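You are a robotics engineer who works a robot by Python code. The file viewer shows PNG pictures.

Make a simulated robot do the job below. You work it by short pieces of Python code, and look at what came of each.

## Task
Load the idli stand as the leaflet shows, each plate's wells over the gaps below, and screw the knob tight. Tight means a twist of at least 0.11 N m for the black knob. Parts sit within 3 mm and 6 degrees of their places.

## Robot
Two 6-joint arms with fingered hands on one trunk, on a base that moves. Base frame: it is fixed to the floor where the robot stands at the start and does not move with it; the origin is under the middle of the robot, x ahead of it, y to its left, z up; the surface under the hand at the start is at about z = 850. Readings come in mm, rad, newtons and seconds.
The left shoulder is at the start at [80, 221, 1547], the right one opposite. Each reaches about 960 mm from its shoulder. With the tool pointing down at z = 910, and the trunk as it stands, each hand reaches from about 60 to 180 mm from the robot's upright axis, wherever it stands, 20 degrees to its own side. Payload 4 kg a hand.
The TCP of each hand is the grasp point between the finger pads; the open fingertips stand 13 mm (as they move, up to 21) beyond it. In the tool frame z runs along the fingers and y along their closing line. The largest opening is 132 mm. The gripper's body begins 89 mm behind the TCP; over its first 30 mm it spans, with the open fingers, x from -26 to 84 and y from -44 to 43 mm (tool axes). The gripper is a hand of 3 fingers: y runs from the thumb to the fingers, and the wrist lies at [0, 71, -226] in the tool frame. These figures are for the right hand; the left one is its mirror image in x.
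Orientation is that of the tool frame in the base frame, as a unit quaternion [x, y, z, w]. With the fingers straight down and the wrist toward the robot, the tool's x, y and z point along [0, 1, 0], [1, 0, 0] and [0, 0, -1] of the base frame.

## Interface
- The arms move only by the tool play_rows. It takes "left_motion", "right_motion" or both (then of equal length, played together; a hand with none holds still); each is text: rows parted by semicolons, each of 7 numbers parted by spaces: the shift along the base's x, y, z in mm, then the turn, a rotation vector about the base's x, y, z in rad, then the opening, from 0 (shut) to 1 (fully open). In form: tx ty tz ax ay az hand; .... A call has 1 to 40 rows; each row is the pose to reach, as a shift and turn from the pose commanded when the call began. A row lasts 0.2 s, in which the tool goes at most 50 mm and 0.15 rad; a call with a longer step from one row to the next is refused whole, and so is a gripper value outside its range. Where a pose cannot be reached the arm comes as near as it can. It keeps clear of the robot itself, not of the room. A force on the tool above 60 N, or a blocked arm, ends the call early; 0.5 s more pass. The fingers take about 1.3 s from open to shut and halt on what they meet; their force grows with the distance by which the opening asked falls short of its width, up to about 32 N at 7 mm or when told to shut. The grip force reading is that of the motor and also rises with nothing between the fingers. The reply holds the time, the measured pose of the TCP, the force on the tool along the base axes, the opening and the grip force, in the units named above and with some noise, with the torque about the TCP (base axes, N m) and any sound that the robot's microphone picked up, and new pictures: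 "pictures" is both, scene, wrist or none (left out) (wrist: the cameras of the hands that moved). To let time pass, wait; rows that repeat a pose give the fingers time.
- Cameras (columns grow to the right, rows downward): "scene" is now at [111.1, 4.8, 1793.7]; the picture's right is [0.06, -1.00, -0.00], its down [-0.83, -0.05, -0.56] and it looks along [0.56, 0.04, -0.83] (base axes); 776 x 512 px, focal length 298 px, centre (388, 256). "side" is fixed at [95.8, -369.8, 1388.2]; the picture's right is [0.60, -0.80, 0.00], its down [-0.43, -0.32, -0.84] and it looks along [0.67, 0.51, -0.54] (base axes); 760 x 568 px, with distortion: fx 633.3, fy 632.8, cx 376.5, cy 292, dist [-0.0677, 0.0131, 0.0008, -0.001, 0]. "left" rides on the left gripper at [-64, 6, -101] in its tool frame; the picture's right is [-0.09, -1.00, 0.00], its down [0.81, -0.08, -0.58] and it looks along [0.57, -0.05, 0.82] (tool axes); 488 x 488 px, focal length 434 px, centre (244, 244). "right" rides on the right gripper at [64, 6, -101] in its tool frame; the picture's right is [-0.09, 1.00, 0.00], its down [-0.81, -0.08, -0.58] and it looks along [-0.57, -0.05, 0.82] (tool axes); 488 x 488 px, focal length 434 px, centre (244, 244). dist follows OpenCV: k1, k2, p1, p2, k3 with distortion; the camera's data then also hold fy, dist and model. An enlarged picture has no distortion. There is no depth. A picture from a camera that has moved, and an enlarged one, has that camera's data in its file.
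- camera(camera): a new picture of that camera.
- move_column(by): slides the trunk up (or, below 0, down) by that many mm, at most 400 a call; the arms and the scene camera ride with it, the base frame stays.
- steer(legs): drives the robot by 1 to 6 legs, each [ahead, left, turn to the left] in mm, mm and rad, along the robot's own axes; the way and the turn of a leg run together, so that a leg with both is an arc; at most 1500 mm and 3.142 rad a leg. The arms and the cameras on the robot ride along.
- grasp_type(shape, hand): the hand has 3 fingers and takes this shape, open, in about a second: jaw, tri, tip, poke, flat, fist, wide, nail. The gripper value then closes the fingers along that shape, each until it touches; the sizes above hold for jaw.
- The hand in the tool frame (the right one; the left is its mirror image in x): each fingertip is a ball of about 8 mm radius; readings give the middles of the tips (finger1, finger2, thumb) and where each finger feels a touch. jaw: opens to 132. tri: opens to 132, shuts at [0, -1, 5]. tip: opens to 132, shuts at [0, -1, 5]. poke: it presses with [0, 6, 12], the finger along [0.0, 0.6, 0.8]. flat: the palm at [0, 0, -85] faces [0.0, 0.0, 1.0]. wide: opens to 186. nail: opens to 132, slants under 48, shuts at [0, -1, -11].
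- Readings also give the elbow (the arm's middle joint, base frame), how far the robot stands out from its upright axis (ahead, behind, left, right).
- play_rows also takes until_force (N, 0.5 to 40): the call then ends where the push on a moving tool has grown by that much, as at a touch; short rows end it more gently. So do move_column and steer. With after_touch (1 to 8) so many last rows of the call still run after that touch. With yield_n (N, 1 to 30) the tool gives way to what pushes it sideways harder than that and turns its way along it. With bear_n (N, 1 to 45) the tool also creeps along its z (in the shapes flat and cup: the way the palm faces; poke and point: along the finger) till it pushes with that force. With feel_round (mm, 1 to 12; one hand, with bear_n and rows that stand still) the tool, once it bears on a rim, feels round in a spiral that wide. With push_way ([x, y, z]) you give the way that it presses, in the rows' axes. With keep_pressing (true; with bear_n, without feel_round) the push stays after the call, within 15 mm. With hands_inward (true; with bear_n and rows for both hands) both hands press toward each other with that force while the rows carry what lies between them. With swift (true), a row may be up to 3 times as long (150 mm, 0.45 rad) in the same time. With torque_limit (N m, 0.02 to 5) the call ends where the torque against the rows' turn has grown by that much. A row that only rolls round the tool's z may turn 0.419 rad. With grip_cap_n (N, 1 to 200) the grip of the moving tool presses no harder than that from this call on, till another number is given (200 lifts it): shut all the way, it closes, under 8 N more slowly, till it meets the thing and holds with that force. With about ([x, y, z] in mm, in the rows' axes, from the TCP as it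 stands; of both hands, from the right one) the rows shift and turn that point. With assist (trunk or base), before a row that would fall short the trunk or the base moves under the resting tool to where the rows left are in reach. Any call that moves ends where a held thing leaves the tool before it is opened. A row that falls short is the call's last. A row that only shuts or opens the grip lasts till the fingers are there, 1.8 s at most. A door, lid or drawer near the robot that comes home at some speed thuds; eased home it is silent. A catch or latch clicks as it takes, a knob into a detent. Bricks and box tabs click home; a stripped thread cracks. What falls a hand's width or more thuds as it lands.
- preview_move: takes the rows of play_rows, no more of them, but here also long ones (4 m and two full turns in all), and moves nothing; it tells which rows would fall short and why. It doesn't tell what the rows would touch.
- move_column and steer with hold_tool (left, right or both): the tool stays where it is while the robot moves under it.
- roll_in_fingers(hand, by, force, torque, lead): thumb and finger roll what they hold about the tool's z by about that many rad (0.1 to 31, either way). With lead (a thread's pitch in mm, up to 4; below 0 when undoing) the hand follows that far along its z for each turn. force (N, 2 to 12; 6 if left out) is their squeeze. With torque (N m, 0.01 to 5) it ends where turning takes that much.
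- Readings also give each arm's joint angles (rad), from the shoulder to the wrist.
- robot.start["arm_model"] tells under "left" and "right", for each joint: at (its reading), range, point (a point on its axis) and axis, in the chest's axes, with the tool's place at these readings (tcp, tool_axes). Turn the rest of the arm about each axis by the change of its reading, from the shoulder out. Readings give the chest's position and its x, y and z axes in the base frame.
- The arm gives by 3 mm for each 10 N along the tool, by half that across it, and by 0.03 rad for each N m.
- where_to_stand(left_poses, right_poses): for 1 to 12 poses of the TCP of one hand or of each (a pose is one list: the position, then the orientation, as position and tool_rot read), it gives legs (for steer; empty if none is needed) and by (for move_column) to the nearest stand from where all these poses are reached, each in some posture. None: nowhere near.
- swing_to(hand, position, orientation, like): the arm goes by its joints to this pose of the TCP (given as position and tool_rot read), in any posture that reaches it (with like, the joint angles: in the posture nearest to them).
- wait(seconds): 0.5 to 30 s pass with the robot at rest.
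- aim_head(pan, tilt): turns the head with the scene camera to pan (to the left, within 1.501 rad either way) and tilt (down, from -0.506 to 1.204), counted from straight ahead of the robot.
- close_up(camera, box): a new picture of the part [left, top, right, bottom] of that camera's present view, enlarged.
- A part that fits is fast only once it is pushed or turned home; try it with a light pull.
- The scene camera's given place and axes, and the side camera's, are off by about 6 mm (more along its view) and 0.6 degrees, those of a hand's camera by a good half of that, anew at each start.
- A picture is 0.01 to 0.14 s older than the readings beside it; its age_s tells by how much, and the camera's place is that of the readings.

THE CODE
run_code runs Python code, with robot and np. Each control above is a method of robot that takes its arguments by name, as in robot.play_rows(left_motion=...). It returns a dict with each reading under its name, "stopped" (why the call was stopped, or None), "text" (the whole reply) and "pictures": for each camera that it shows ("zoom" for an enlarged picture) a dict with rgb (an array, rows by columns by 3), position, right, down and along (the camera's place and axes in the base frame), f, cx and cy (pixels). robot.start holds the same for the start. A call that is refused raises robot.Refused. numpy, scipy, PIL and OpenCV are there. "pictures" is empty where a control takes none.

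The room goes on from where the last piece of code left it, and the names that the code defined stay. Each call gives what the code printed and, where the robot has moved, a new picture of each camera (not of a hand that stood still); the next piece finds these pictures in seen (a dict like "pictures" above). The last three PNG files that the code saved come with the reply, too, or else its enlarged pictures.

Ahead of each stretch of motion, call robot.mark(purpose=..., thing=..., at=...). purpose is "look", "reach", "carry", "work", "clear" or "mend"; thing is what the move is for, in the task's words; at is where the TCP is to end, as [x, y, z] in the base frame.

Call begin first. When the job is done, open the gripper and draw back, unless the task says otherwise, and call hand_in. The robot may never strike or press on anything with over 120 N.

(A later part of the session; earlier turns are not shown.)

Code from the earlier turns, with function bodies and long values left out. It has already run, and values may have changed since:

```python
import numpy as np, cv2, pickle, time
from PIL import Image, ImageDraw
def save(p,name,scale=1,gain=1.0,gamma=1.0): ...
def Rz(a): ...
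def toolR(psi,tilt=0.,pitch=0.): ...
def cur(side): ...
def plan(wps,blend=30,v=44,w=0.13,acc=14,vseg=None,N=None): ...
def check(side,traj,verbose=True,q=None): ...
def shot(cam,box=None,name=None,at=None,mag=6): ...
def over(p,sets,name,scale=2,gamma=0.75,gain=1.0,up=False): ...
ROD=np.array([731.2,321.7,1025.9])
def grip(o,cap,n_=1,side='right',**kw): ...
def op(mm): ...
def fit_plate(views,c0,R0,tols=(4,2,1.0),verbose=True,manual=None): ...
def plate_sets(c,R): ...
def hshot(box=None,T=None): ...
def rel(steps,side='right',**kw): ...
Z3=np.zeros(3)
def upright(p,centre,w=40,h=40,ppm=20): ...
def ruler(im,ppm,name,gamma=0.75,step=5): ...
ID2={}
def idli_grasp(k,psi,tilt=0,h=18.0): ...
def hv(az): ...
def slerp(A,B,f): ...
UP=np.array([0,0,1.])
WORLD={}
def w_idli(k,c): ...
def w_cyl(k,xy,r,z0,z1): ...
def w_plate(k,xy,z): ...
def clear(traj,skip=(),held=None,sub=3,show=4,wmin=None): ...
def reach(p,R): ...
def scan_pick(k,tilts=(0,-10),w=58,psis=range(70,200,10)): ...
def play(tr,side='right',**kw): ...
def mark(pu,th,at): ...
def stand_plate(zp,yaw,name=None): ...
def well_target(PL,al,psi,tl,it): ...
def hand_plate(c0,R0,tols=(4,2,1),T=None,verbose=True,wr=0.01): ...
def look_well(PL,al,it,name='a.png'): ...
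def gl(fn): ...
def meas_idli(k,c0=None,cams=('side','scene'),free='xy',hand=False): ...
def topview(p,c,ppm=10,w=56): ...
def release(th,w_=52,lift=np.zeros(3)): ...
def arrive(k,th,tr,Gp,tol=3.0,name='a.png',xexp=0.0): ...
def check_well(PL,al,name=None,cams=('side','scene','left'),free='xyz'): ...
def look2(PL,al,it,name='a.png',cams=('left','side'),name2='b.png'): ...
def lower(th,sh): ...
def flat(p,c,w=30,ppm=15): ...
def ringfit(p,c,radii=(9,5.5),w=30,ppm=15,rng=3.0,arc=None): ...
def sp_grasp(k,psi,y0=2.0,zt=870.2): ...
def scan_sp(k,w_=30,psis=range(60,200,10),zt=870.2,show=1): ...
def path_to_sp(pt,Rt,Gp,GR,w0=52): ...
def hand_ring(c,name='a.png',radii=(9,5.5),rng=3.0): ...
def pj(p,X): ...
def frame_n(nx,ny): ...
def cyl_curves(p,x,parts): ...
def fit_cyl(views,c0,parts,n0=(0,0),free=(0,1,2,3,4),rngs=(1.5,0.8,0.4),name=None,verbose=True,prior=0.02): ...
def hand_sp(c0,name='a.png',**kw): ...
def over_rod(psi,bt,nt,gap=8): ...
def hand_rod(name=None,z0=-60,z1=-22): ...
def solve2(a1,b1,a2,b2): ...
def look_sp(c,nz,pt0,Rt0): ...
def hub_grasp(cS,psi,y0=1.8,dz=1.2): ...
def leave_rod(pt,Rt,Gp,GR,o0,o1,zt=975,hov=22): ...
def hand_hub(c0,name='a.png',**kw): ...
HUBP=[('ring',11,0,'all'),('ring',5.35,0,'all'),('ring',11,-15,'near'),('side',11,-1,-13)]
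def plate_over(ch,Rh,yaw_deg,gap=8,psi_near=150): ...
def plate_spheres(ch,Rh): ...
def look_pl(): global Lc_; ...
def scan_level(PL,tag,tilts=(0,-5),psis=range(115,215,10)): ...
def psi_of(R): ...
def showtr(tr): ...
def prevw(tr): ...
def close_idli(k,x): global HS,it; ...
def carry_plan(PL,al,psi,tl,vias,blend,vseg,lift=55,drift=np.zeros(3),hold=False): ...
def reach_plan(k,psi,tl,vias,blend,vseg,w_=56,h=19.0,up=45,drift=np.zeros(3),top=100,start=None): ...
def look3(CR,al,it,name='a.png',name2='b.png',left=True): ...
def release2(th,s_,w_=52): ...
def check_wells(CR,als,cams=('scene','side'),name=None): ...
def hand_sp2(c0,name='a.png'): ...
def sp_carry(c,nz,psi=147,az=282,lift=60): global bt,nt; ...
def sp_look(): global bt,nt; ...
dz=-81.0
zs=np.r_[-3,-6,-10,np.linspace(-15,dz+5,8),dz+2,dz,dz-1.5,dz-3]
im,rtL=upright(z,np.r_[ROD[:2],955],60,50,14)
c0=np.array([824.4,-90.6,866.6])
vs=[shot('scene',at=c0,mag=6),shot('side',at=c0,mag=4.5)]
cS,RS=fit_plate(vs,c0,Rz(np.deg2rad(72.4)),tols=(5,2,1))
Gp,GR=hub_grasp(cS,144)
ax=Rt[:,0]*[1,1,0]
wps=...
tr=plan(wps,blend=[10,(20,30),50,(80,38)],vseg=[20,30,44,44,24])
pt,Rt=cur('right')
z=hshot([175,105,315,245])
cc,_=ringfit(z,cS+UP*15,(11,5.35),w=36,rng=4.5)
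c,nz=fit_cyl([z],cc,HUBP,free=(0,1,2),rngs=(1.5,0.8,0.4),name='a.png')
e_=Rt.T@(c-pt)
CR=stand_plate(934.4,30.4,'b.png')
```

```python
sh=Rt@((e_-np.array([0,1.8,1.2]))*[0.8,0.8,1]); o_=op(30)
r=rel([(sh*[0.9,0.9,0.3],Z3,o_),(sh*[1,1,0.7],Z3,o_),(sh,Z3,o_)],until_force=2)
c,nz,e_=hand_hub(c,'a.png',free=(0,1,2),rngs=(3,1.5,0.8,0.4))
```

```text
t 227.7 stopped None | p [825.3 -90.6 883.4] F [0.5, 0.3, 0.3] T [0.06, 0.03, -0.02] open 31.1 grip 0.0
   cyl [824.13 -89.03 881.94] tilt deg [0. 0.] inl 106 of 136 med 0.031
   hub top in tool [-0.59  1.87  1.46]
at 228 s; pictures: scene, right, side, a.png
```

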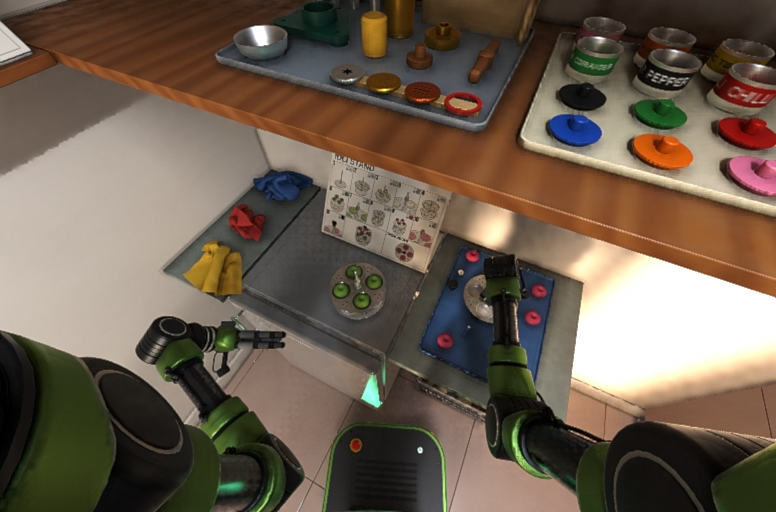

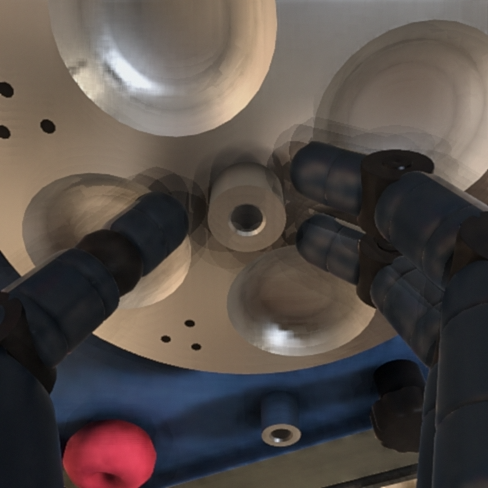

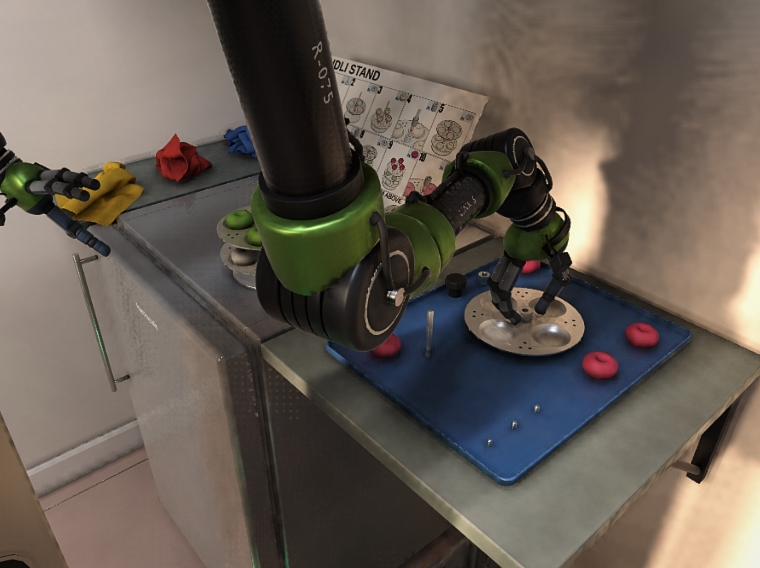

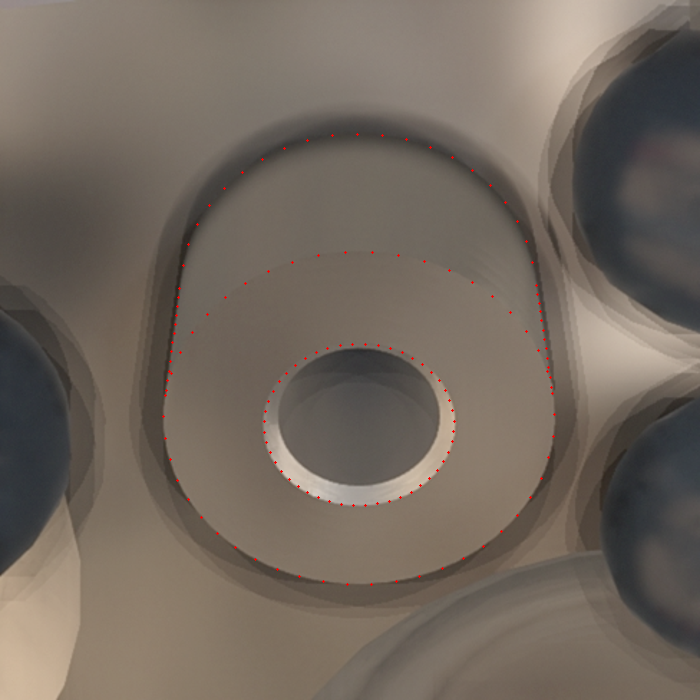

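```python
r=grip(0,7.5,2)
mark('carry','plate',np.r_[ROD[:2],996.5])
r=rel([(UP*3,Z3,0),(UP*12,Z3,0),(UP*25,Z3,0),(UP*35,Z3,0)]); print(r['right_fingertips'])
pt,Rt=cur('right'); c0=pt+Rt@np.array([0,1.6,16.2])
sd=shot('side',at=c0,mag=4.5); cs_,Rs_=fit_plate([sd],c0,RS,tols=(4,2,1))
ch,Rh=hand_plate(c0,Rs_,tols=(2.5,1.2,0.6)); print('hub in tool',Rt.T@(ch+15*Rh[:,2]-pt),'n',Rt.T@Rh[:,2]*1000)
over(hshot(),plate_sets(ch,Rh),'a.png',1.6)
```

```text
t 229.4 stopped None | p [825.3 -90.6 883.2] F [0.2, -0.2, 0.7] T [0.01, -0.01, -0.02] open 13.0 grip 5.4
    left_mean force: [-0.18, 0.0, -0.19]
    right_mean force: [-0.03, 0.01, 0.33]
    right_touch: [[7.5, 10.2, 4.8], [-7.5, 10.1, 6.2], [0.9, -8.4, 3.7]]
   tips [[11.6, 13.1, 5.1], [-12.1, 14.0, 5.3], [0.3, -15.6, 4.3]]
t 230.8 stopped None | p [827.2 -90.2 917.9] F [0.1, -0.3, -1.4] T [-0.04, -0.01, -0.01] open 13.1 grip 7.5
    right_touch: [[6.6, 9.5, 4.7], [-6.4, 9.9, 5.4], [0.4, -8.3, 3.7]]
[[11.6, 13.1, 5.1], [-12.1, 14.0, 5.3], [-0.3, -14.7, 3.5]]
plate c [824.68 -89.82 901.66] normal(deg) [-2.19  0.8 ] wells at 73.9 n [12] rms 0.02
plate c [825.72 -88.47 902.1 ] normal(deg) [-2.1   0.67] wells at 73.8 n [1, 0, 3, 0, 3] rms 0.01
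hub in tool [-0.35  2.76  0.81] n [  14.7    35.61 -999.26]
at 231 s; pictures: scene, right, side, a.png
```

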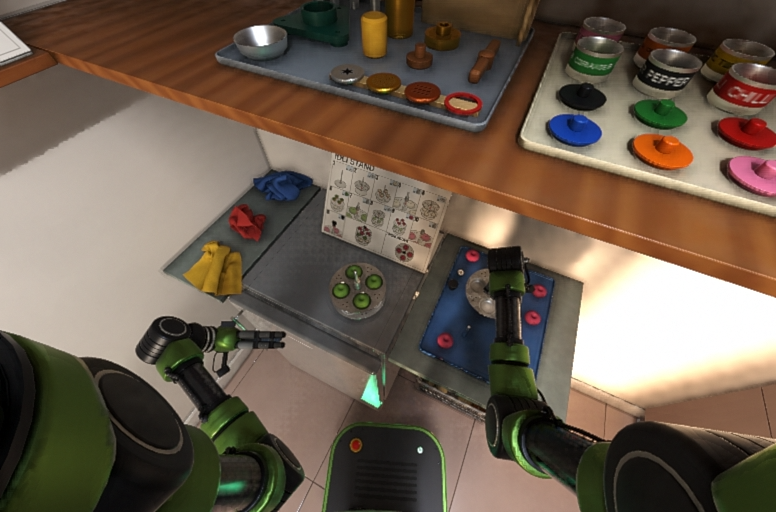

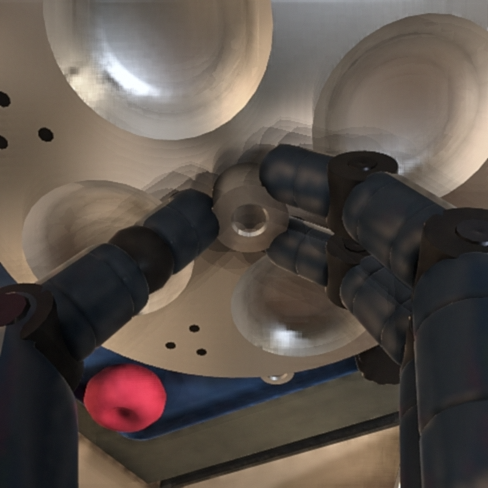

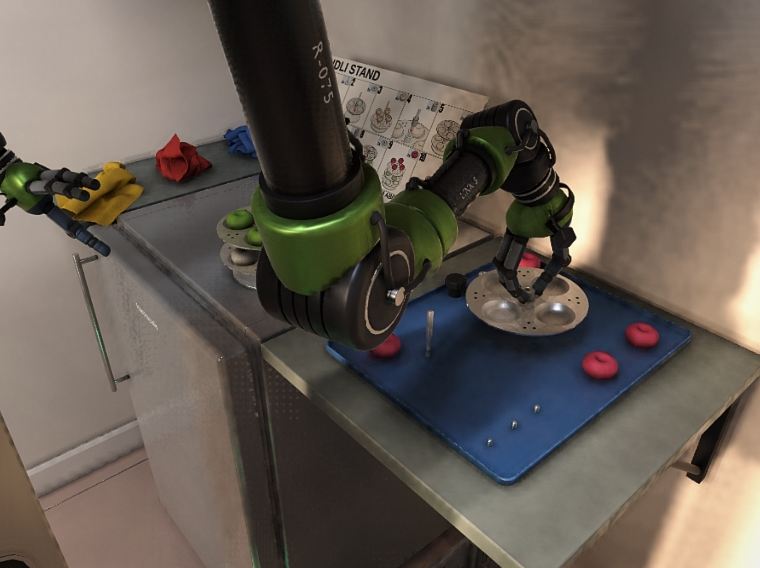

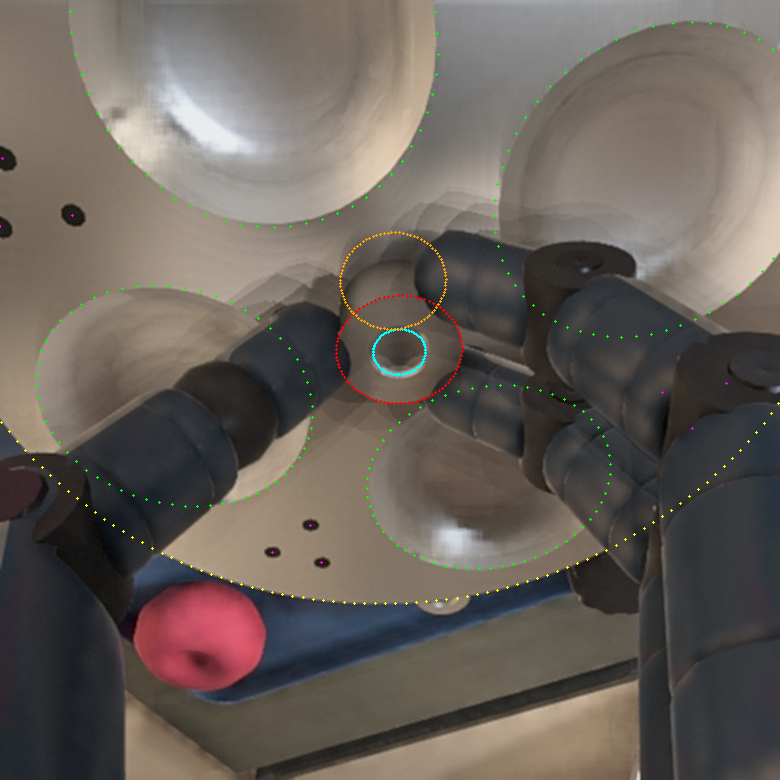

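```python
for k in ('stackB','stackBhub'): WORLD.pop(k,None)
Tp,TR,bt=plate_over(ch,Rh,75.6); HS=plate_spheres(ch,Rh); print(Tp)
wps=[(pt,Rt,0),(pt+UP*45+hv(110)*8,slerp(Rt,TR,0.1),0),(Tp+hv(280)*150+UP*7,TR,0),(Tp+hv(280)*25+UP*7,TR,0),(Tp,TR,0)]
tr=plan(wps,blend=[(25,60),(70,50),14],vseg=[24,38,36,15],acc=10)
clear(tr,skip=('floor',),held=HS); Lc_=(Rt.T@(ch-pt),Rt.T@Rh)
r=play(tr); print(r['right_fingertips'])
ch,Rh=look_pl()
```

```text
turn by 1.8, psi 145.8
[ 733.31  319.85 1062.62]
   clear: rod-held 7.9 @17.0; knob-held 28.5 @0.0; knobneck-held 42.4 @0.0; spA-held 44.2 @0.0
right 18 rows; max err 0.0 min margin 0.14 max dq 0.08 min elbow 1.37 end q [-0.74  0.58  0.    1.37 -0.69 -1.84 -1.87]
t 234.8 stopped None | p [ 732.   319.7 1061.9] F [-0.2, 0.6, -1.5] T [-0.03, 0.01, -0.01] open 13.2 grip 7.6
    right_touch: [[7.1, 9.2, 4.3], [-7.3, 8.9, 5.5], [-0.5, -7.9, 3.8]]
   off [-1.31 -0.15 -0.72] [5.58 1.07 1.1 ]
[[11.6, 13.1, 5.1], [-12.1, 14.0, 5.3], [0.3, -14.4, 5.3]]
plate c [ 730.05  321.61 1046.1 ] normal(deg) [ 0.55 -0.17] wells at 76.5 n [1, 0, 3, 0, 3] rms 0.01
hub in tool [-0.55  2.51  0.89] n [   7.68   30.02 -999.52]  rod - bottom by reading [ 1.27  0.05 -7.2 ]
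plate c [ 728.04  319.25 1046.59] normal(deg) [0.27 0.08] wells at 76.4 n [3] rms 0.00
side lateral, rod - bottom 0.696705284130606
at 235 s; pictures: scene, right, side, b.png, c.png
```

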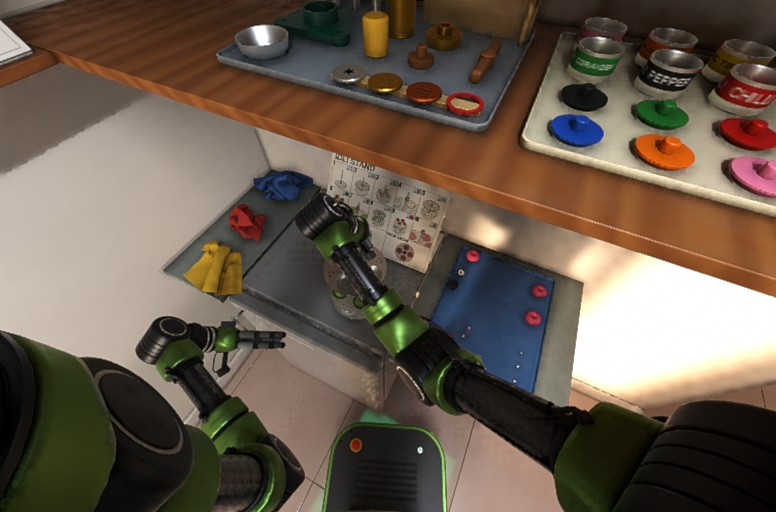

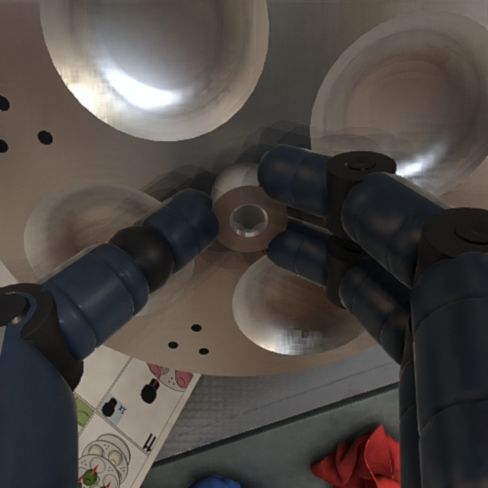

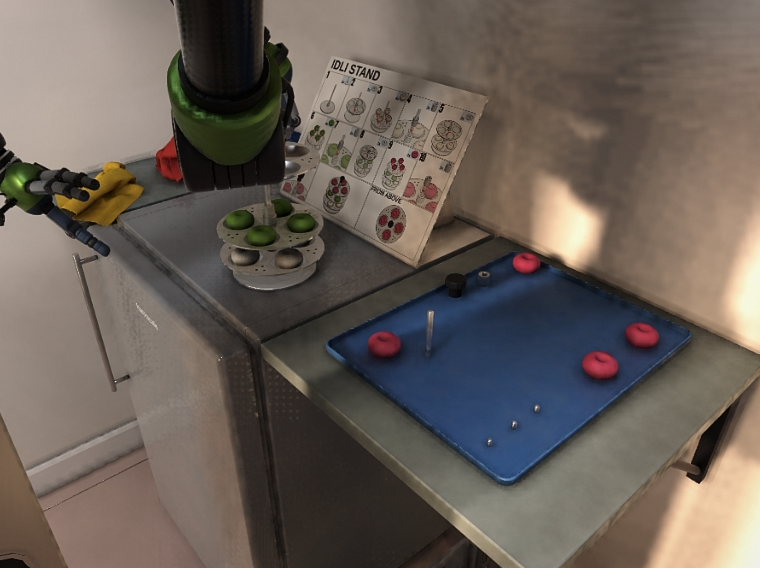

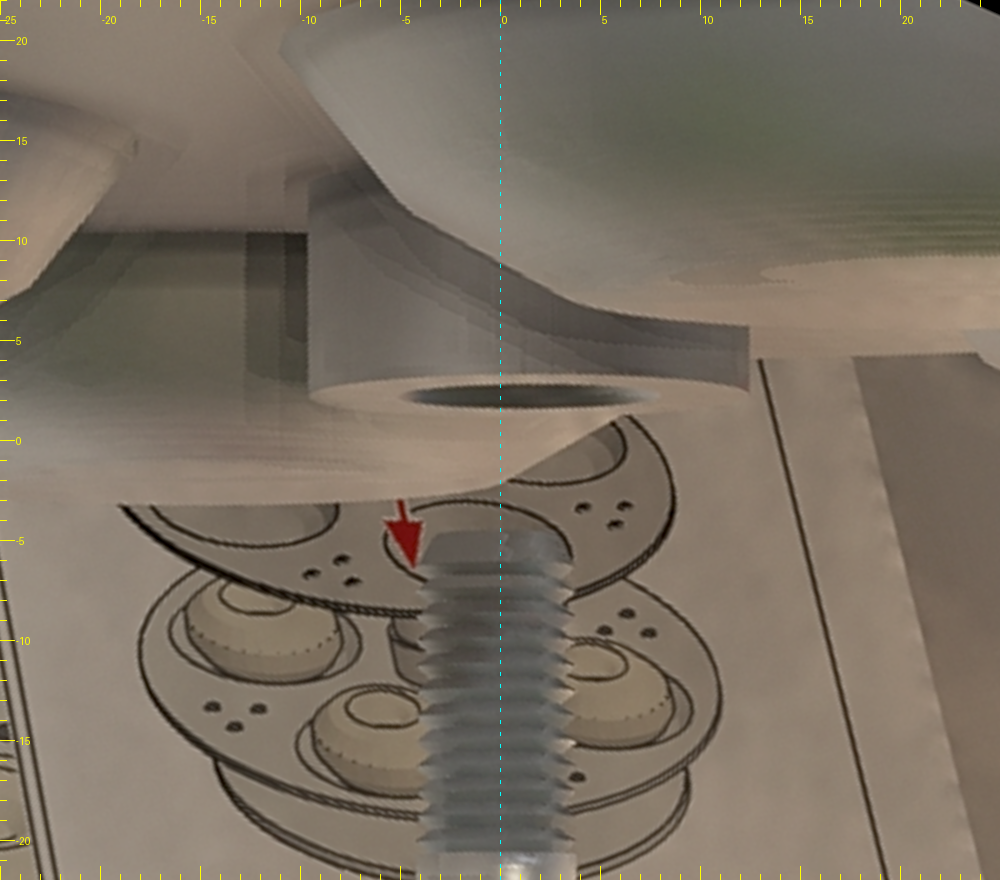

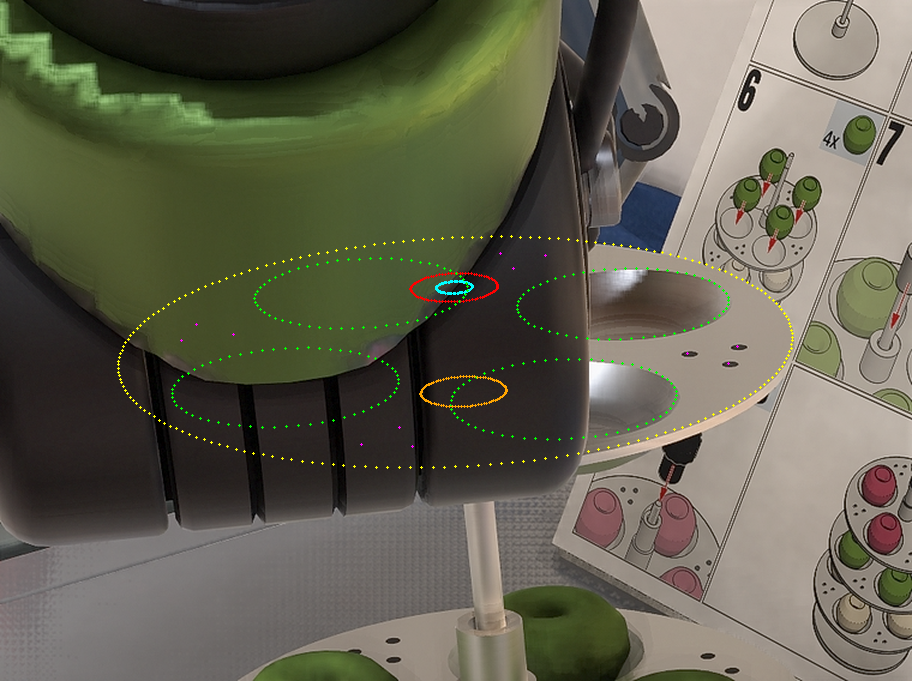

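```python
dz=980.3-1046.0
zs=np.r_[-1.5,-5,-9,np.linspace(-14,dz+5,7),dz+2,dz,dz-2,dz-4]
rv=np.array([0,np.deg2rad(-0.3),np.deg2rad(-0.7)])
r=rel([(np.array([1.5,0.75,z_]),rv,0) for z_ in zs],until_force=3)
pt,Rt=cur('right'); ch,Rh=hand_plate(pt+Rt@Lc_[0],Rt@Lc_[1],tols=(2.5,1.2,0.6)); print('hub in tool',Rt.T@(ch+15*Rh[:,2]-pt))
sd=shot('side',at=ch,mag=5); c,R=fit_plate([sd],ch,Rh,tols=(4,2,1)); over(sd,plate_sets(c,R),'c.png',1.2)
z=shot('left',at=np.r_[ROD[:2],966],mag=4); im,rtL=upright(z,np.r_[ROD[:2],966],70,60,14); ruler(im,14,'b.png')
```

```text
t 239.0 stopped stopped in row 14 (right hand): the force on the tool changed by as much as was asked; the commanded pose now lies on the row's line, as far along as the tool got | p [733.5 321.3 996.2] F [-0.3, 0.7, 0.5] T [0.02, -0.03, -0.02] open 13.3 grip 7.0
    right_touch: [[8.2, 9.3, 4.9], [-6.6, 9.1, 4.6], [-0.1, -8.0, 4.2]]
plate c [731.75 323.12 980.53] normal(deg) [ 0.44 -0.1 ] wells at 75.9 n [1, 0, 3, 0, 3] rms 0.01
hub in tool [-0.54  2.34  0.75]
plate c [732.   322.61 980.13] normal(deg) [0.29 0.06] wells at 75.8 n [6] rms 0.02
at 239 s; pictures: scene, right, side, c.png, b.png
```

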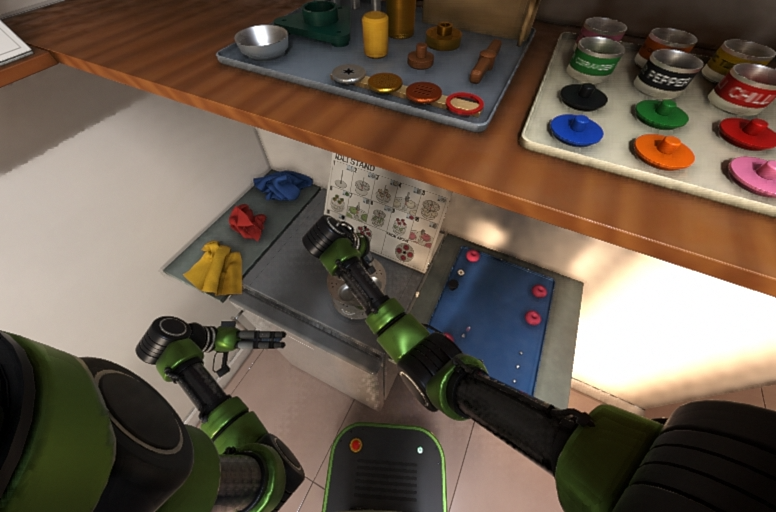

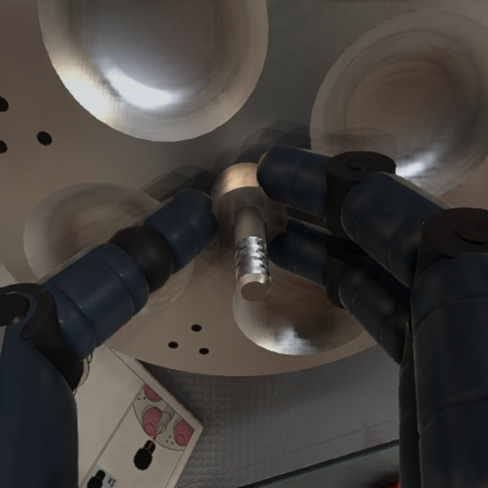

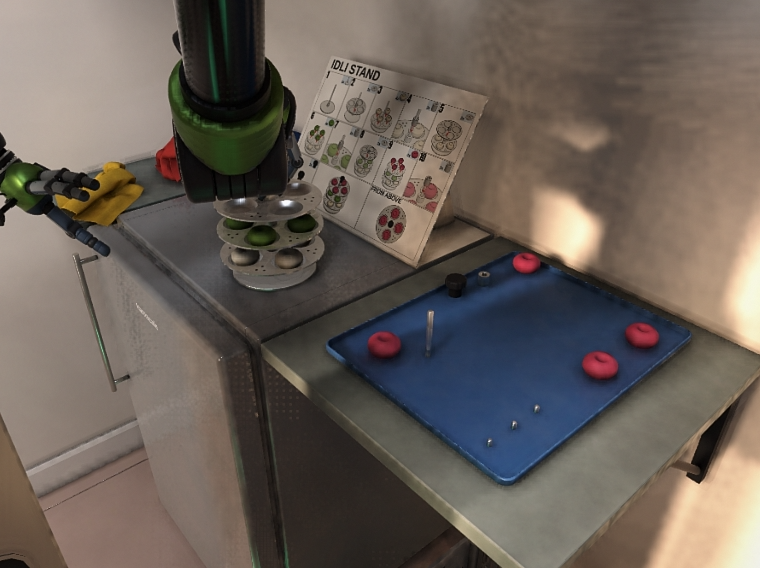

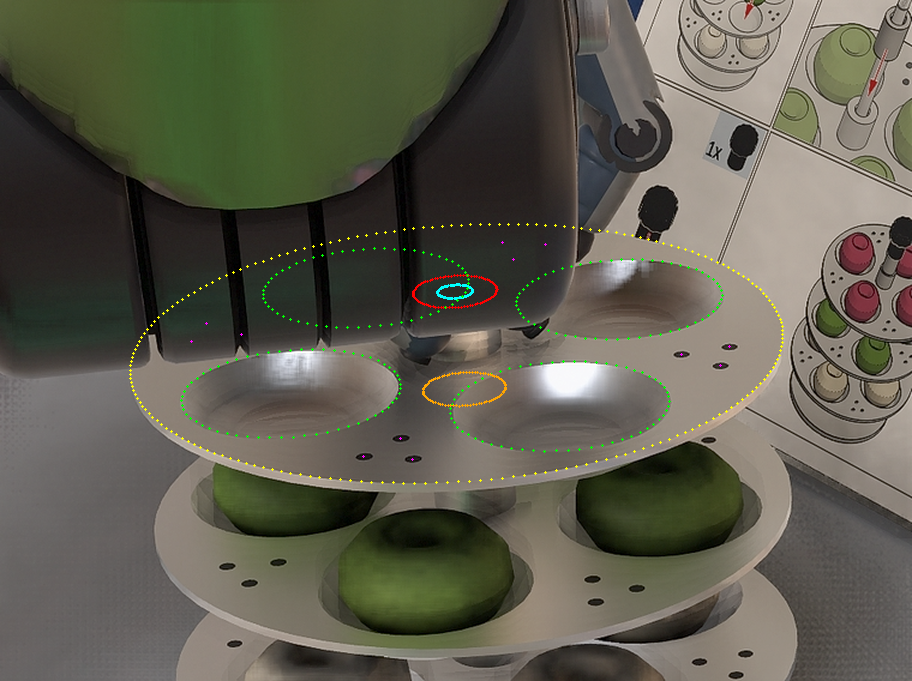

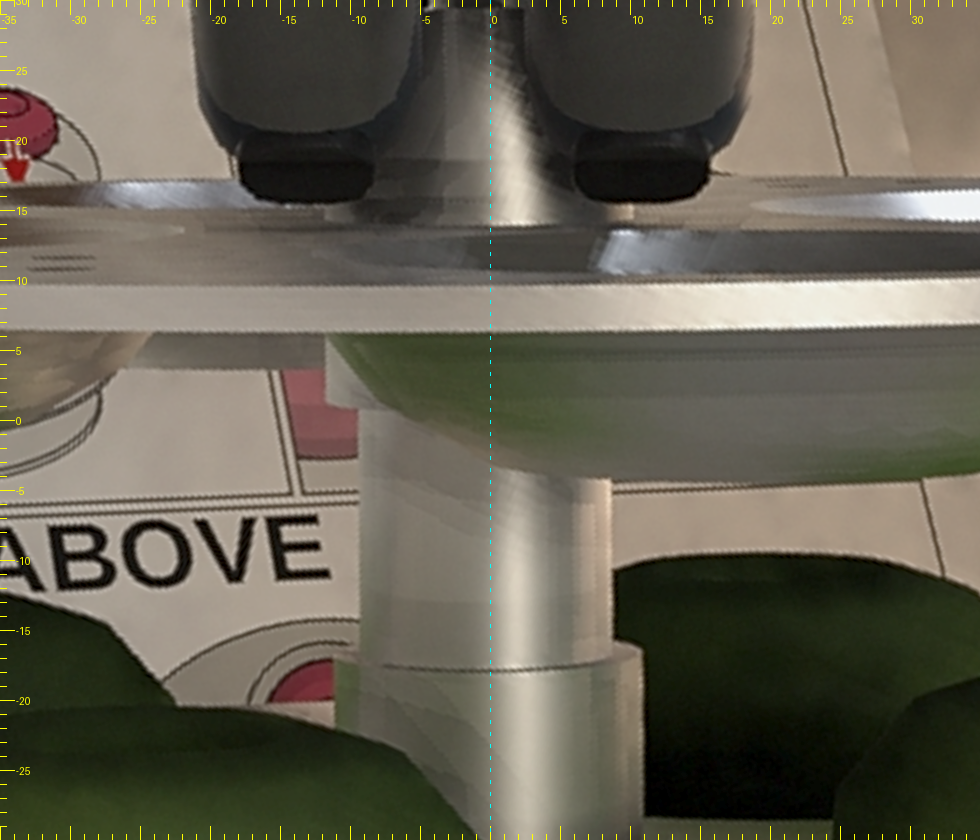

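```python
r=release('plate',34)
sd=shot('side',at=ch,mag=5); c,R=fit_plate([sd],c,R,tols=(4,2,1))
ch,Rh=hand_plate(ch,Rh,tols=(2.5,1.2,0.6))
w_plate('P3',ROD[:2],980.3)
for k in ('R1','R2','R3','R4'):
    x,vs=meas_idli(k); ID2[k]=x[:3].copy(); w_idli(k,ID2[k])
for k in ('R1','R2','R3','R4'): scan_pick(k,tilts=(0,-5,-10),w=56,psis=range(60,200,10))
PL3=(np.array([731.6,322.2,980.3]),75.8)
scan_level(PL3,'P3',tilts=(0,-5,-10))
save(shot('side'),'a.png')
```

```text
t 240.1 stopped None | p [733.3 321.2 996.2] F [0.3, 0.4, -0.7] T [-0.02, -0.02, 0.01] open 33.8 grip 0.1
    left_mean force: [-0.26, -0.44, -0.16]
    right_mean force: [0.16, 0.02, 0.35]
plate c [730.43 321.34 980.93] normal(deg) [ 0.1  -0.07] wells at 76.0 n [6] rms 0.02
plate c [731.46 323.06 980.59] normal(deg) [-0.14 -0.  ] wells at 76.0 n [1, 0, 3, 0, 3] rms 0.00
idli [651.89  34.   866.17]   inl 91 of 144 med 0.09
   R1 [651.89  34.   866.17] moved [-0.01 -0.07  0.  ]
idli [ 785.46 -219.6   866.06]   inl 135 of 144 med 0.08
   R2 [ 785.46 -219.6   866.06] moved [-0.09  0.09  0.  ]
idli [ 885.98 -243.47  866.13]   inl 122 of 144 med 0.10
   R3 [ 885.98 -243.47  866.13] moved [-0.03 -0.02  0.  ]
idli [977.23 -22.27 866.07]   inl 144 of 144 med 0.11
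   R4 [977.23 -22.27 866.07] moved [-0.05  0.    0.  ]
R1 0 110:-2(tall) 120:-7(tall) 130:-4(tall) 140:5(tall) 150:9(rim) 160:10(rim) 170:10(rim) 180:10(rim) 190:9(rim)
R1 -5 110:2(tall) 120:-6(tall) 130:-7(tall) 140:1(tall) 150:9(rim) 160:9(rim) 170:11(rim) 180:10(rim)
R1 -10 100:14(tall) 110:6(tall) 120:-3(tall) 130:-8(tall) 140:-3(tall) 150:5(tall) 160:8(rim) 170:10(rim) 180:10(rim)
R2 0 70:-1(rim) 80:-1(rim) 90:-1(rim) 100:1(rim) 110:4(rim) 120:8(rim) 130:13(rim) 140:18(rim) 150:24(rim)
R2 -5 60:-0(rim) 70:-1(rim) 80:-1(rim) 90:-1(rim) 100:1(rim) 110:4(rim) 120:8(rim) 130:13(rim) 140:18(rim) 150:24(rim)
R2 -10 60:-0(rim) 70:-1(rim) 80:-1(rim) 90:-0(rim) 100:2(rim) 110:5(rim) 120:8(rim) 130:13(rim) 140:18(rim) 150:24(rim)
R3 0 60:-1(rim) 70:-2(rim) 80:-2(rim) 90:-2(rim) 100:-0(rim) 110:3(rim) 120:7(rim) 130:12(rim) 140:17(rim) 150:23(rim)
R3 -5 60:-1(rim) 70:-2(rim) 80:-2(rim) 90:-2(rim) 100:0(rim) 110:3(rim) 120:7(rim) 130:12(rim) 140:17(rim) 150:23(rim)
R3 -10 60:-1(rim) 70:-2(rim) 80:-2(rim) 90:-1(rim) 100:1(rim) 110:4(rim) 120:7(rim) 130:12(rim) 140:17(rim) 150:23(rim)
R4 0 130:-2(rim) 140:0(rim) 150:1(rim) 160:2(rim) 170:2(rim)
R4 -5 120:-2(rim) 130:-3(rim) 140:0(rim) 150:1(rim) 160:2(rim) 170:2(rim)
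R4 -10 100:2(rim) 110:-1(rim) 120:-2(rim) 130:-2(rim) 140:0(rim) 150:1(rim) 160:2(rim) 170:2(rim)
76 0 125:19|36,4  135:25|29,6  145:31|23,10  155:31|18,15  165:31|13,21  175:27|8,27  185:21|6,34  195:15|5,40  205:9|6,42
76 -5 125:19|35,4  135:25|29,6  145:31|23,10  155:31|17,15  165:31|12,21  175:26|7,27  185:20|5,33  195:14|4,39  205:8|6,41
76 -10 125:18|35,5  135:24|29,6  145:31|23,10  155:31|16,15  165:31|11,20  175:26|7,26  185:20|5,33  195:14|4,39  205:7|6,41
166 0 145:-1|10,34  155:-6|15,28  165:-12|21,21  175:-6|27,16  185:-1|34,10  195:6|40,7  205:12|42,4
166 -5 145:-0|10,35  155:-5|15,28  165:-11|21,22  175:-9|27,16  185:-1|33,11  195:5|39,7  205:12|41,5
166 -10 135:7|6,42  145:1|10,35  155:-4|15,29  165:-8|20,23  175:-12|26,17  185:-4|33,11  195:4|39,8  205:11|41,5
256 0 135:12|40,5  145:18|34,5  155:25|28,7  165:30|21,11  175:31|16,16  185:31|10,22  195:25|7,28  205:19|4,34
256 -5 135:13|41,6  145:19|35,6  155:25|28,8  165:31|22,12  175:31|16,17  185:31|11,22  195:26|7,28  205:19|5,35
256 -10 135:13|42,8  145:19|35,7  155:25|29,9  165:31|23,13  175:32|17,18  185:32|11,24  195:26|8,29  205:20|5,35
346 0 125:3|7,36  135:-3|5,29  145:-7|5,23  155:-12|7,18  165:-3|11,13  175:-9|16,8  185:-10|22,6  195:-5|28,5  205:0|34,6
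346 -5 125:2|8,35  135:-4|6,29  145:-10|6,23  155:-9|8,17  165:-3|12,12  175:-12|17,7  185:-7|22,5  195:-4|28,4  205:1|35,6
346 -10 115:8|6,41  125:1|9,35  135:-5|8,29  145:-12|7,23  155:-7|9,16  165:-7|13,11  175:-11|18,7  185:-5|24,5  195:-2|29,4  205:2|35,6
at 240 s; pictures: scene, right, side, a.png
```

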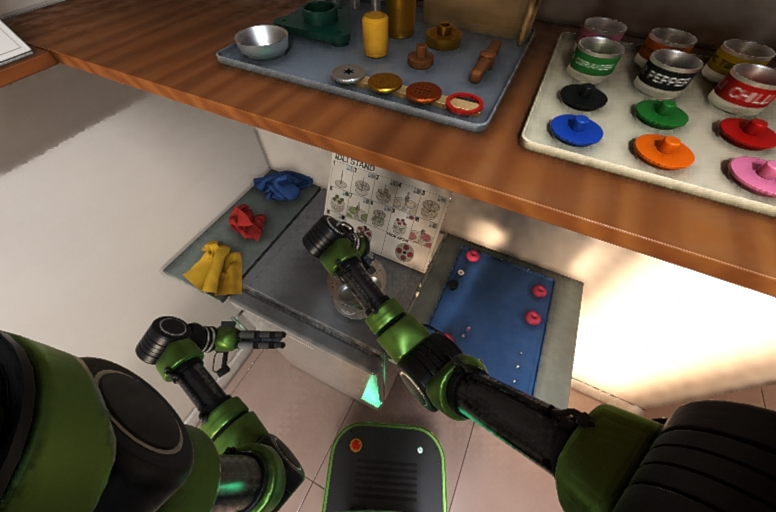

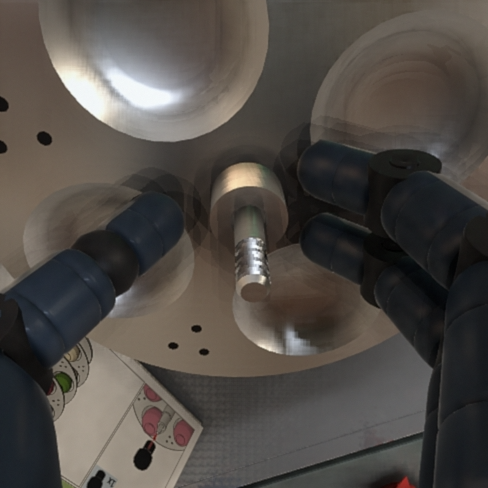

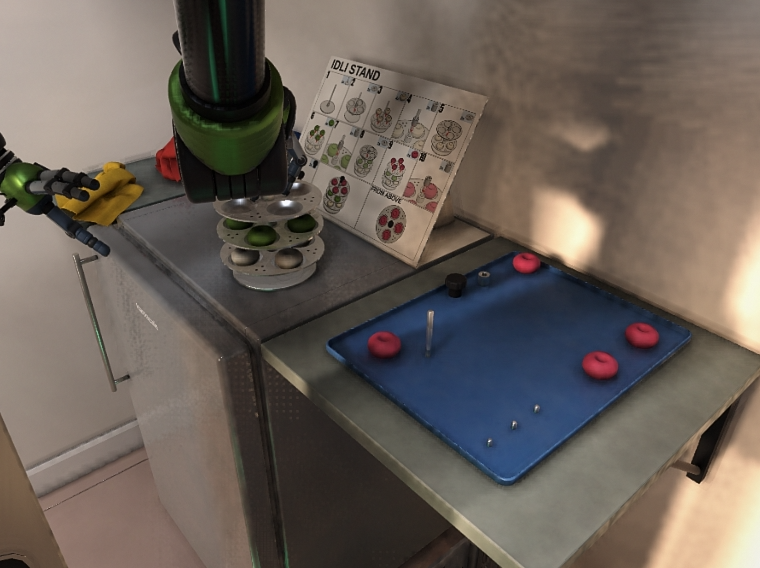

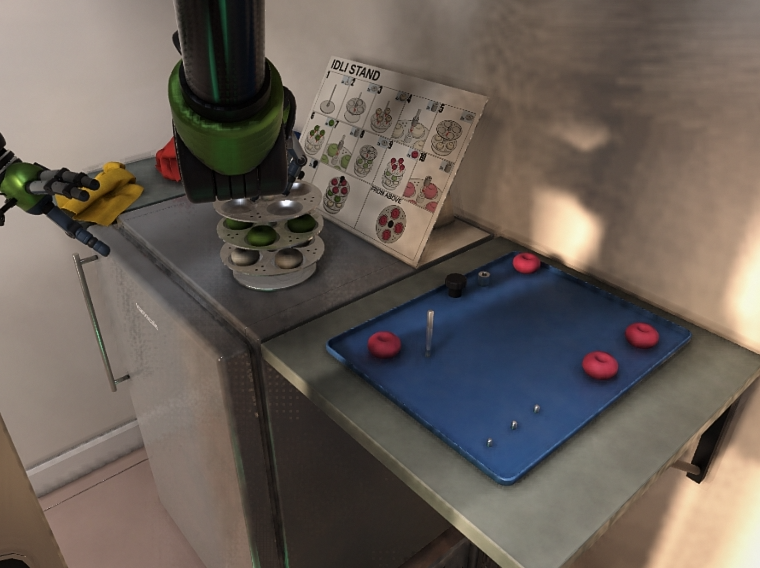

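```python
PL3=(np.array([731.4,322.2,980.3]),76.0)
for tl in (0,-6,-10,-14):
    s=[]
    for psi in (100,105,110,115,120,208,212,216):
        p,R=well_target(PL3,346,psi,tl,np.array([0.3,1.2,10.3])); m,q=reach(p,R); m2,q2=reach(p+UP*28,R)
        o=clear([(p+UP*28,R,op(53)),(p,R,op(53))],skip=('P3',),sub=4,show=0)[0]
        s.append('%d:%.2f/%.2f e%.2f c%.0f'%(psi,m,m2,q[3],o[0]))
    print('346',tl,' | '.join(s))
for tl in (0,-6,-10,-14,-18):
    s=[]
    for psi in (80,85,90,95,100,160,165,170,175,180):
        p,R=idli_grasp('R4',psi,tl,19.3); m,q=reach(p,R); m2,q2=reach(p+UP*45,R)
        o=clear([(p+UP*45,R,op(56)),(p,R,op(56))],skip=('R4','floor'),sub=4,show=0)[0]
        s.append('%d:%.2f e%.2f c%.1f%s'%(psi,min(m,m2),q[3],o[0],o[1][0]))
    print('R4',tl,' | '.join(s))
c=np.r_[ID2['R4'][:2],862.]; v_=shot('scene',at=c,mag=11); im=flat(v_,c,130,6)
I=Image.fromarray(np.clip(255*(im/255.)**0.7,0,255).astype(np.uint8)); d_=ImageDraw.Draw(I)
gx,gy=np.meshgrid(np.arange(-65,65,1.),np.arange(-65,65,1.)); X=np.stack([c[0]+gx.ravel(),c[1]+gy.ravel(),np.full(gx.size,861.)],1); dd=WORLD['rim'](X)
for a_,b_ in zip(gx.ravel()[np.abs(dd)<0.4],gy.ravel()[np.abs(dd)<0.4]): d_.point([390+a_*6,390-b_*6],fill='yellow')
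I.save('a.png')
```

```text
346 0 100:0.01/-1.00 e0.82 c18 | 105:0.04/-1.00 e0.87 c15 | 110:0.07/0.01 e0.91 c12 | 115:0.11/0.05 e0.95 c9 | 120:0.15/0.09 e0.99 c6 | 208:0.15/0.13 e1.44 c2 | 212:0.07/0.06 e1.44 c4 | 216:-1.00/-1.00 e1.45 c7
346 -6 100:0.01/-1.00 e0.97 c18 | 105:0.05/-1.00 e1.01 c14 | 110:0.09/0.03 e1.05 c11 | 115:0.13/0.07 e1.09 c8 | 120:0.17/0.12 e1.13 c5 | 208:0.14/0.13 e1.46 c3 | 212:0.05/0.05 e1.46 c5 | 216:-1.00/-1.00 e1.45 c8
346 -10 100:0.02/-1.00 e1.05 c17 | 105:0.06/0.00 e1.09 c14 | 110:0.10/0.05 e1.13 c11 | 115:0.15/0.09 e1.17 c8 | 120:0.20/0.14 e1.21 c4 | 208:0.13/0.13 e1.47 c4 | 212:0.04/0.05 e1.47 c6 | 216:-1.00/-1.00 e1.46 c8
346 -14 100:0.03/-1.00 e1.12 c17 | 105:0.08/0.02 e1.16 c14 | 110:0.13/0.07 e1.20 c10 | 115:0.17/0.12 e1.24 c7 | 120:0.22/0.17 e1.28 c4 | 208:0.12/0.12 e1.48 c4 | 212:0.03/0.04 e1.47 c6 | 216:-1.00/-1.00 e1.45 c9
R4 0 80:-1.00 e0.03 c-9.6l | 85:-1.00 e0.03 c-7.9l | 90:-1.00 e0.03 c-5.3l | 95:-1.00 e0.03 c-2.0l | 100:-1.00 e0.03 c1.8r | 160:0.50 e0.74 c3.2r | 165:0.38 e0.76 c3.3r | 170:0.26 e0.78 c3.3r | 175:0.14 e0.79 c3.2r | 180:0.01 e0.80 c2.9r
R4 -6 80:-1.00 e0.03 c-1.8l | 85:-1.00 e0.03 c3.0l | 90:-1.00 e0.05 c3.1r | 95:-1.00 e0.08 c2.8r | 100:-1.00 e0.03 c2.7r | 160:0.46 e0.82 c3.2r | 165:0.34 e0.83 c3.3r | 170:0.21 e0.83 c3.3r | 175:0.09 e0.82 c3.2r | 180:-1.00 e0.81 c2.9r
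R4 -10 80:-1.00 e0.07 c4.4r | 85:-1.00 e0.11 c4.3r | 90:-1.00 e0.03 c3.9r | 95:0.26 e0.29 c3.6r | 100:0.43 e0.47 c3.5r | 160:0.44 e0.87 c3.2r | 165:0.31 e0.86 c3.3r | 170:0.18 e0.85 c3.3r | 175:0.03 e0.83 c3.1r | 180:-1.00 e0.81 c2.9r
R4 -14 80:-1.00 e0.03 c4.0r | 85:0.21 e0.25 c4.7r | 90:0.44 e0.47 c4.5r | 95:0.54 e0.57 c4.5r | 100:0.61 e0.65 c4.5r | 160:0.41 e0.89 c3.1r | 165:0.28 e0.88 c3.3r | 170:0.13 e0.86 c3.3r | 175:-1.00 e0.83 c3.1r | 180:-1.00 e0.79 c2.9r
R4 -18 80:0.37 e0.40 c3.6r | 85:0.51 e0.54 c4.7r | 90:0.58 e0.64 c5.0r | 95:0.63 e0.71 c4.9r | 100:0.68 e0.76 c4.6r | 160:0.38 e0.91 c3.1r | 165:0.23 e0.89 c3.3r | 170:0.06 e0.86 c3.3r | 175:-1.00 e0.82 c2.8w | 180:-1.00 e0.77 c2.3w
at 240 s; pictures: a.png
```

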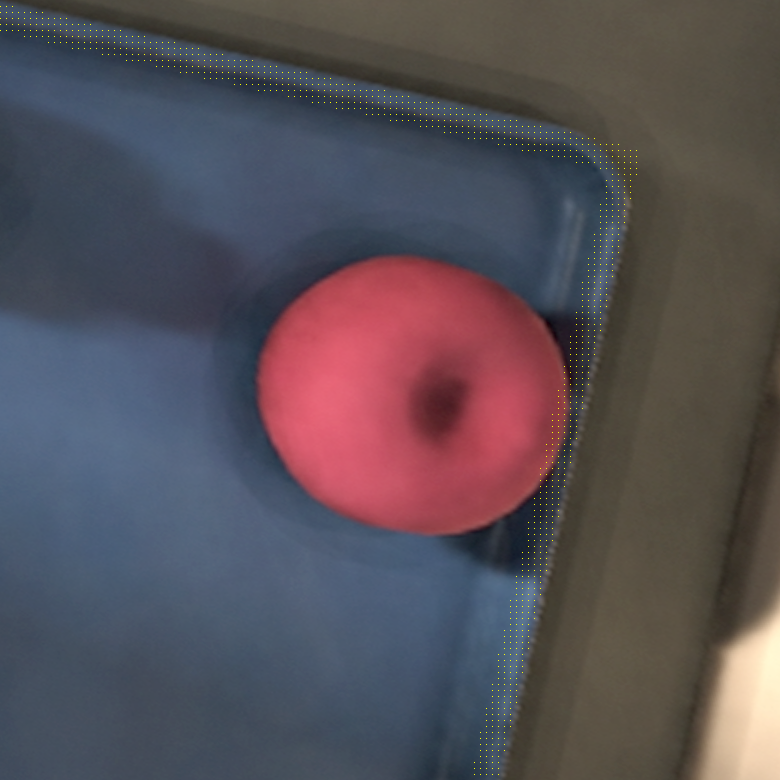

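```python
pt,Rt=cur('right'); Gp,GR=idli_grasp('R1',163,0,19.0); ax=Rt[:,0]*[1,1,0]
wps=[(pt,Rt,op(34)),(pt+UP*22+ax*6,Rt,op(44)),(pt+UP*30+ax*70,Rt,op(56)),(np.array([668,170,1018.]),toolR(153),op(56)),(Gp+UP*95+hv(90)*4,GR,op(56)),(Gp+UP*32,GR,op(56)),(Gp,GR,op(56))]
tr=plan(wps,blend=[12,(25,40),45,(65,40),12],vseg=[20,34,44,44,32,16]); showtr(tr)
clear(tr[1:],skip=('floor',),show=6); o=check('right',tr); prevw(tr)
```

```text
[ 732.04  319.38 1004.31] 145 38
[ 726.93  312.03 1017.69] 145 45
[ 714.5   294.17 1021.57] 145 49
[ 697.77  267.05 1024.49] 146 54
[ 685.03  232.69 1023.44] 148 56
[ 674.34  191.96 1019.24] 151 56
[ 666.42  151.32 1010.57] 154 56
[661.4  111.39 997.46] 157 56
[657.04  72.59 982.05] 160 56
[654.07  45.61 962.51] 162 56
[653.09  35.61 939.8 ] 163 56
[653.09  34.14 916.08] 163 56
[653.09  33.65 900.39] 163 56
[653.09  33.63 885.01] 163 56
[653.09  33.63 876.6 ] 163 56
   clear: R1-f2tip 6.5 @13.0; rim-f1tip 11.0 @13.0; rod-f2tip 16.4 @0.0; P3hub-f2tip 17.3 @0.0; P3-thnail 20.7 @0.0; tall-th 25.7 @13.0
right 15 rows; max err 0.0 min margin 0.16 max dq 0.14 min elbow 1.28 end q [-0.35 -0.25  0.    1.88 -0.53 -1.17 -2.23]
every row is in reach
at 240 s; pictures: scene, side
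```

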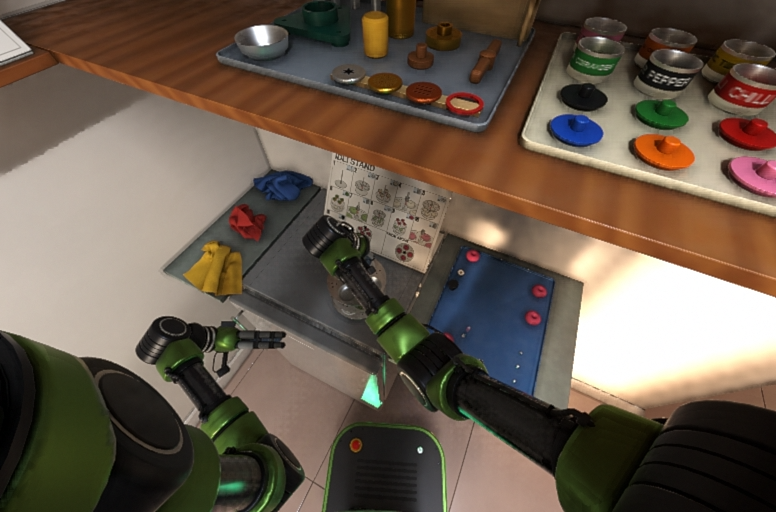

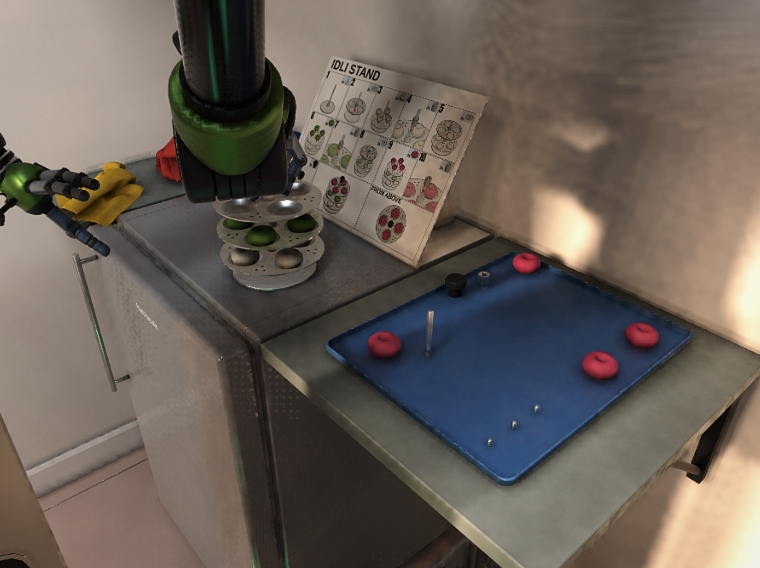

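```python
x,itc=arrive('R1','red idli',tr,Gp)
CR=stand_plate(980.3,76.0,'b.png')
```

```text
right 15 rows; max err 0.0 min margin 0.16 max dq 0.14 min elbow 1.28 end q [-0.35 -0.25  0.    1.88 -0.53 -1.17 -2.23]
t 243.6 stopped None | p [651.7  32.9 876.9] F [0.7, -0.5, -0.2] T [-0.03, -0.02, 0.01] open 55.6 grip 0.1
   off [-1.39 -0.73  0.3 ] [1.25 8.39 0.11]
idli [651.74  35.82 866.17]   inl 65 of 72 med 0.14
   idli in tool [-2.81  0.72 10.74]
plate c [731.47 322.25 980.21] normal(deg) [-0.05 -0.03] wells at 75.9 n [12, 1] rms 0.05
at 244 s; pictures: scene, right, side, a.png, b.png
```

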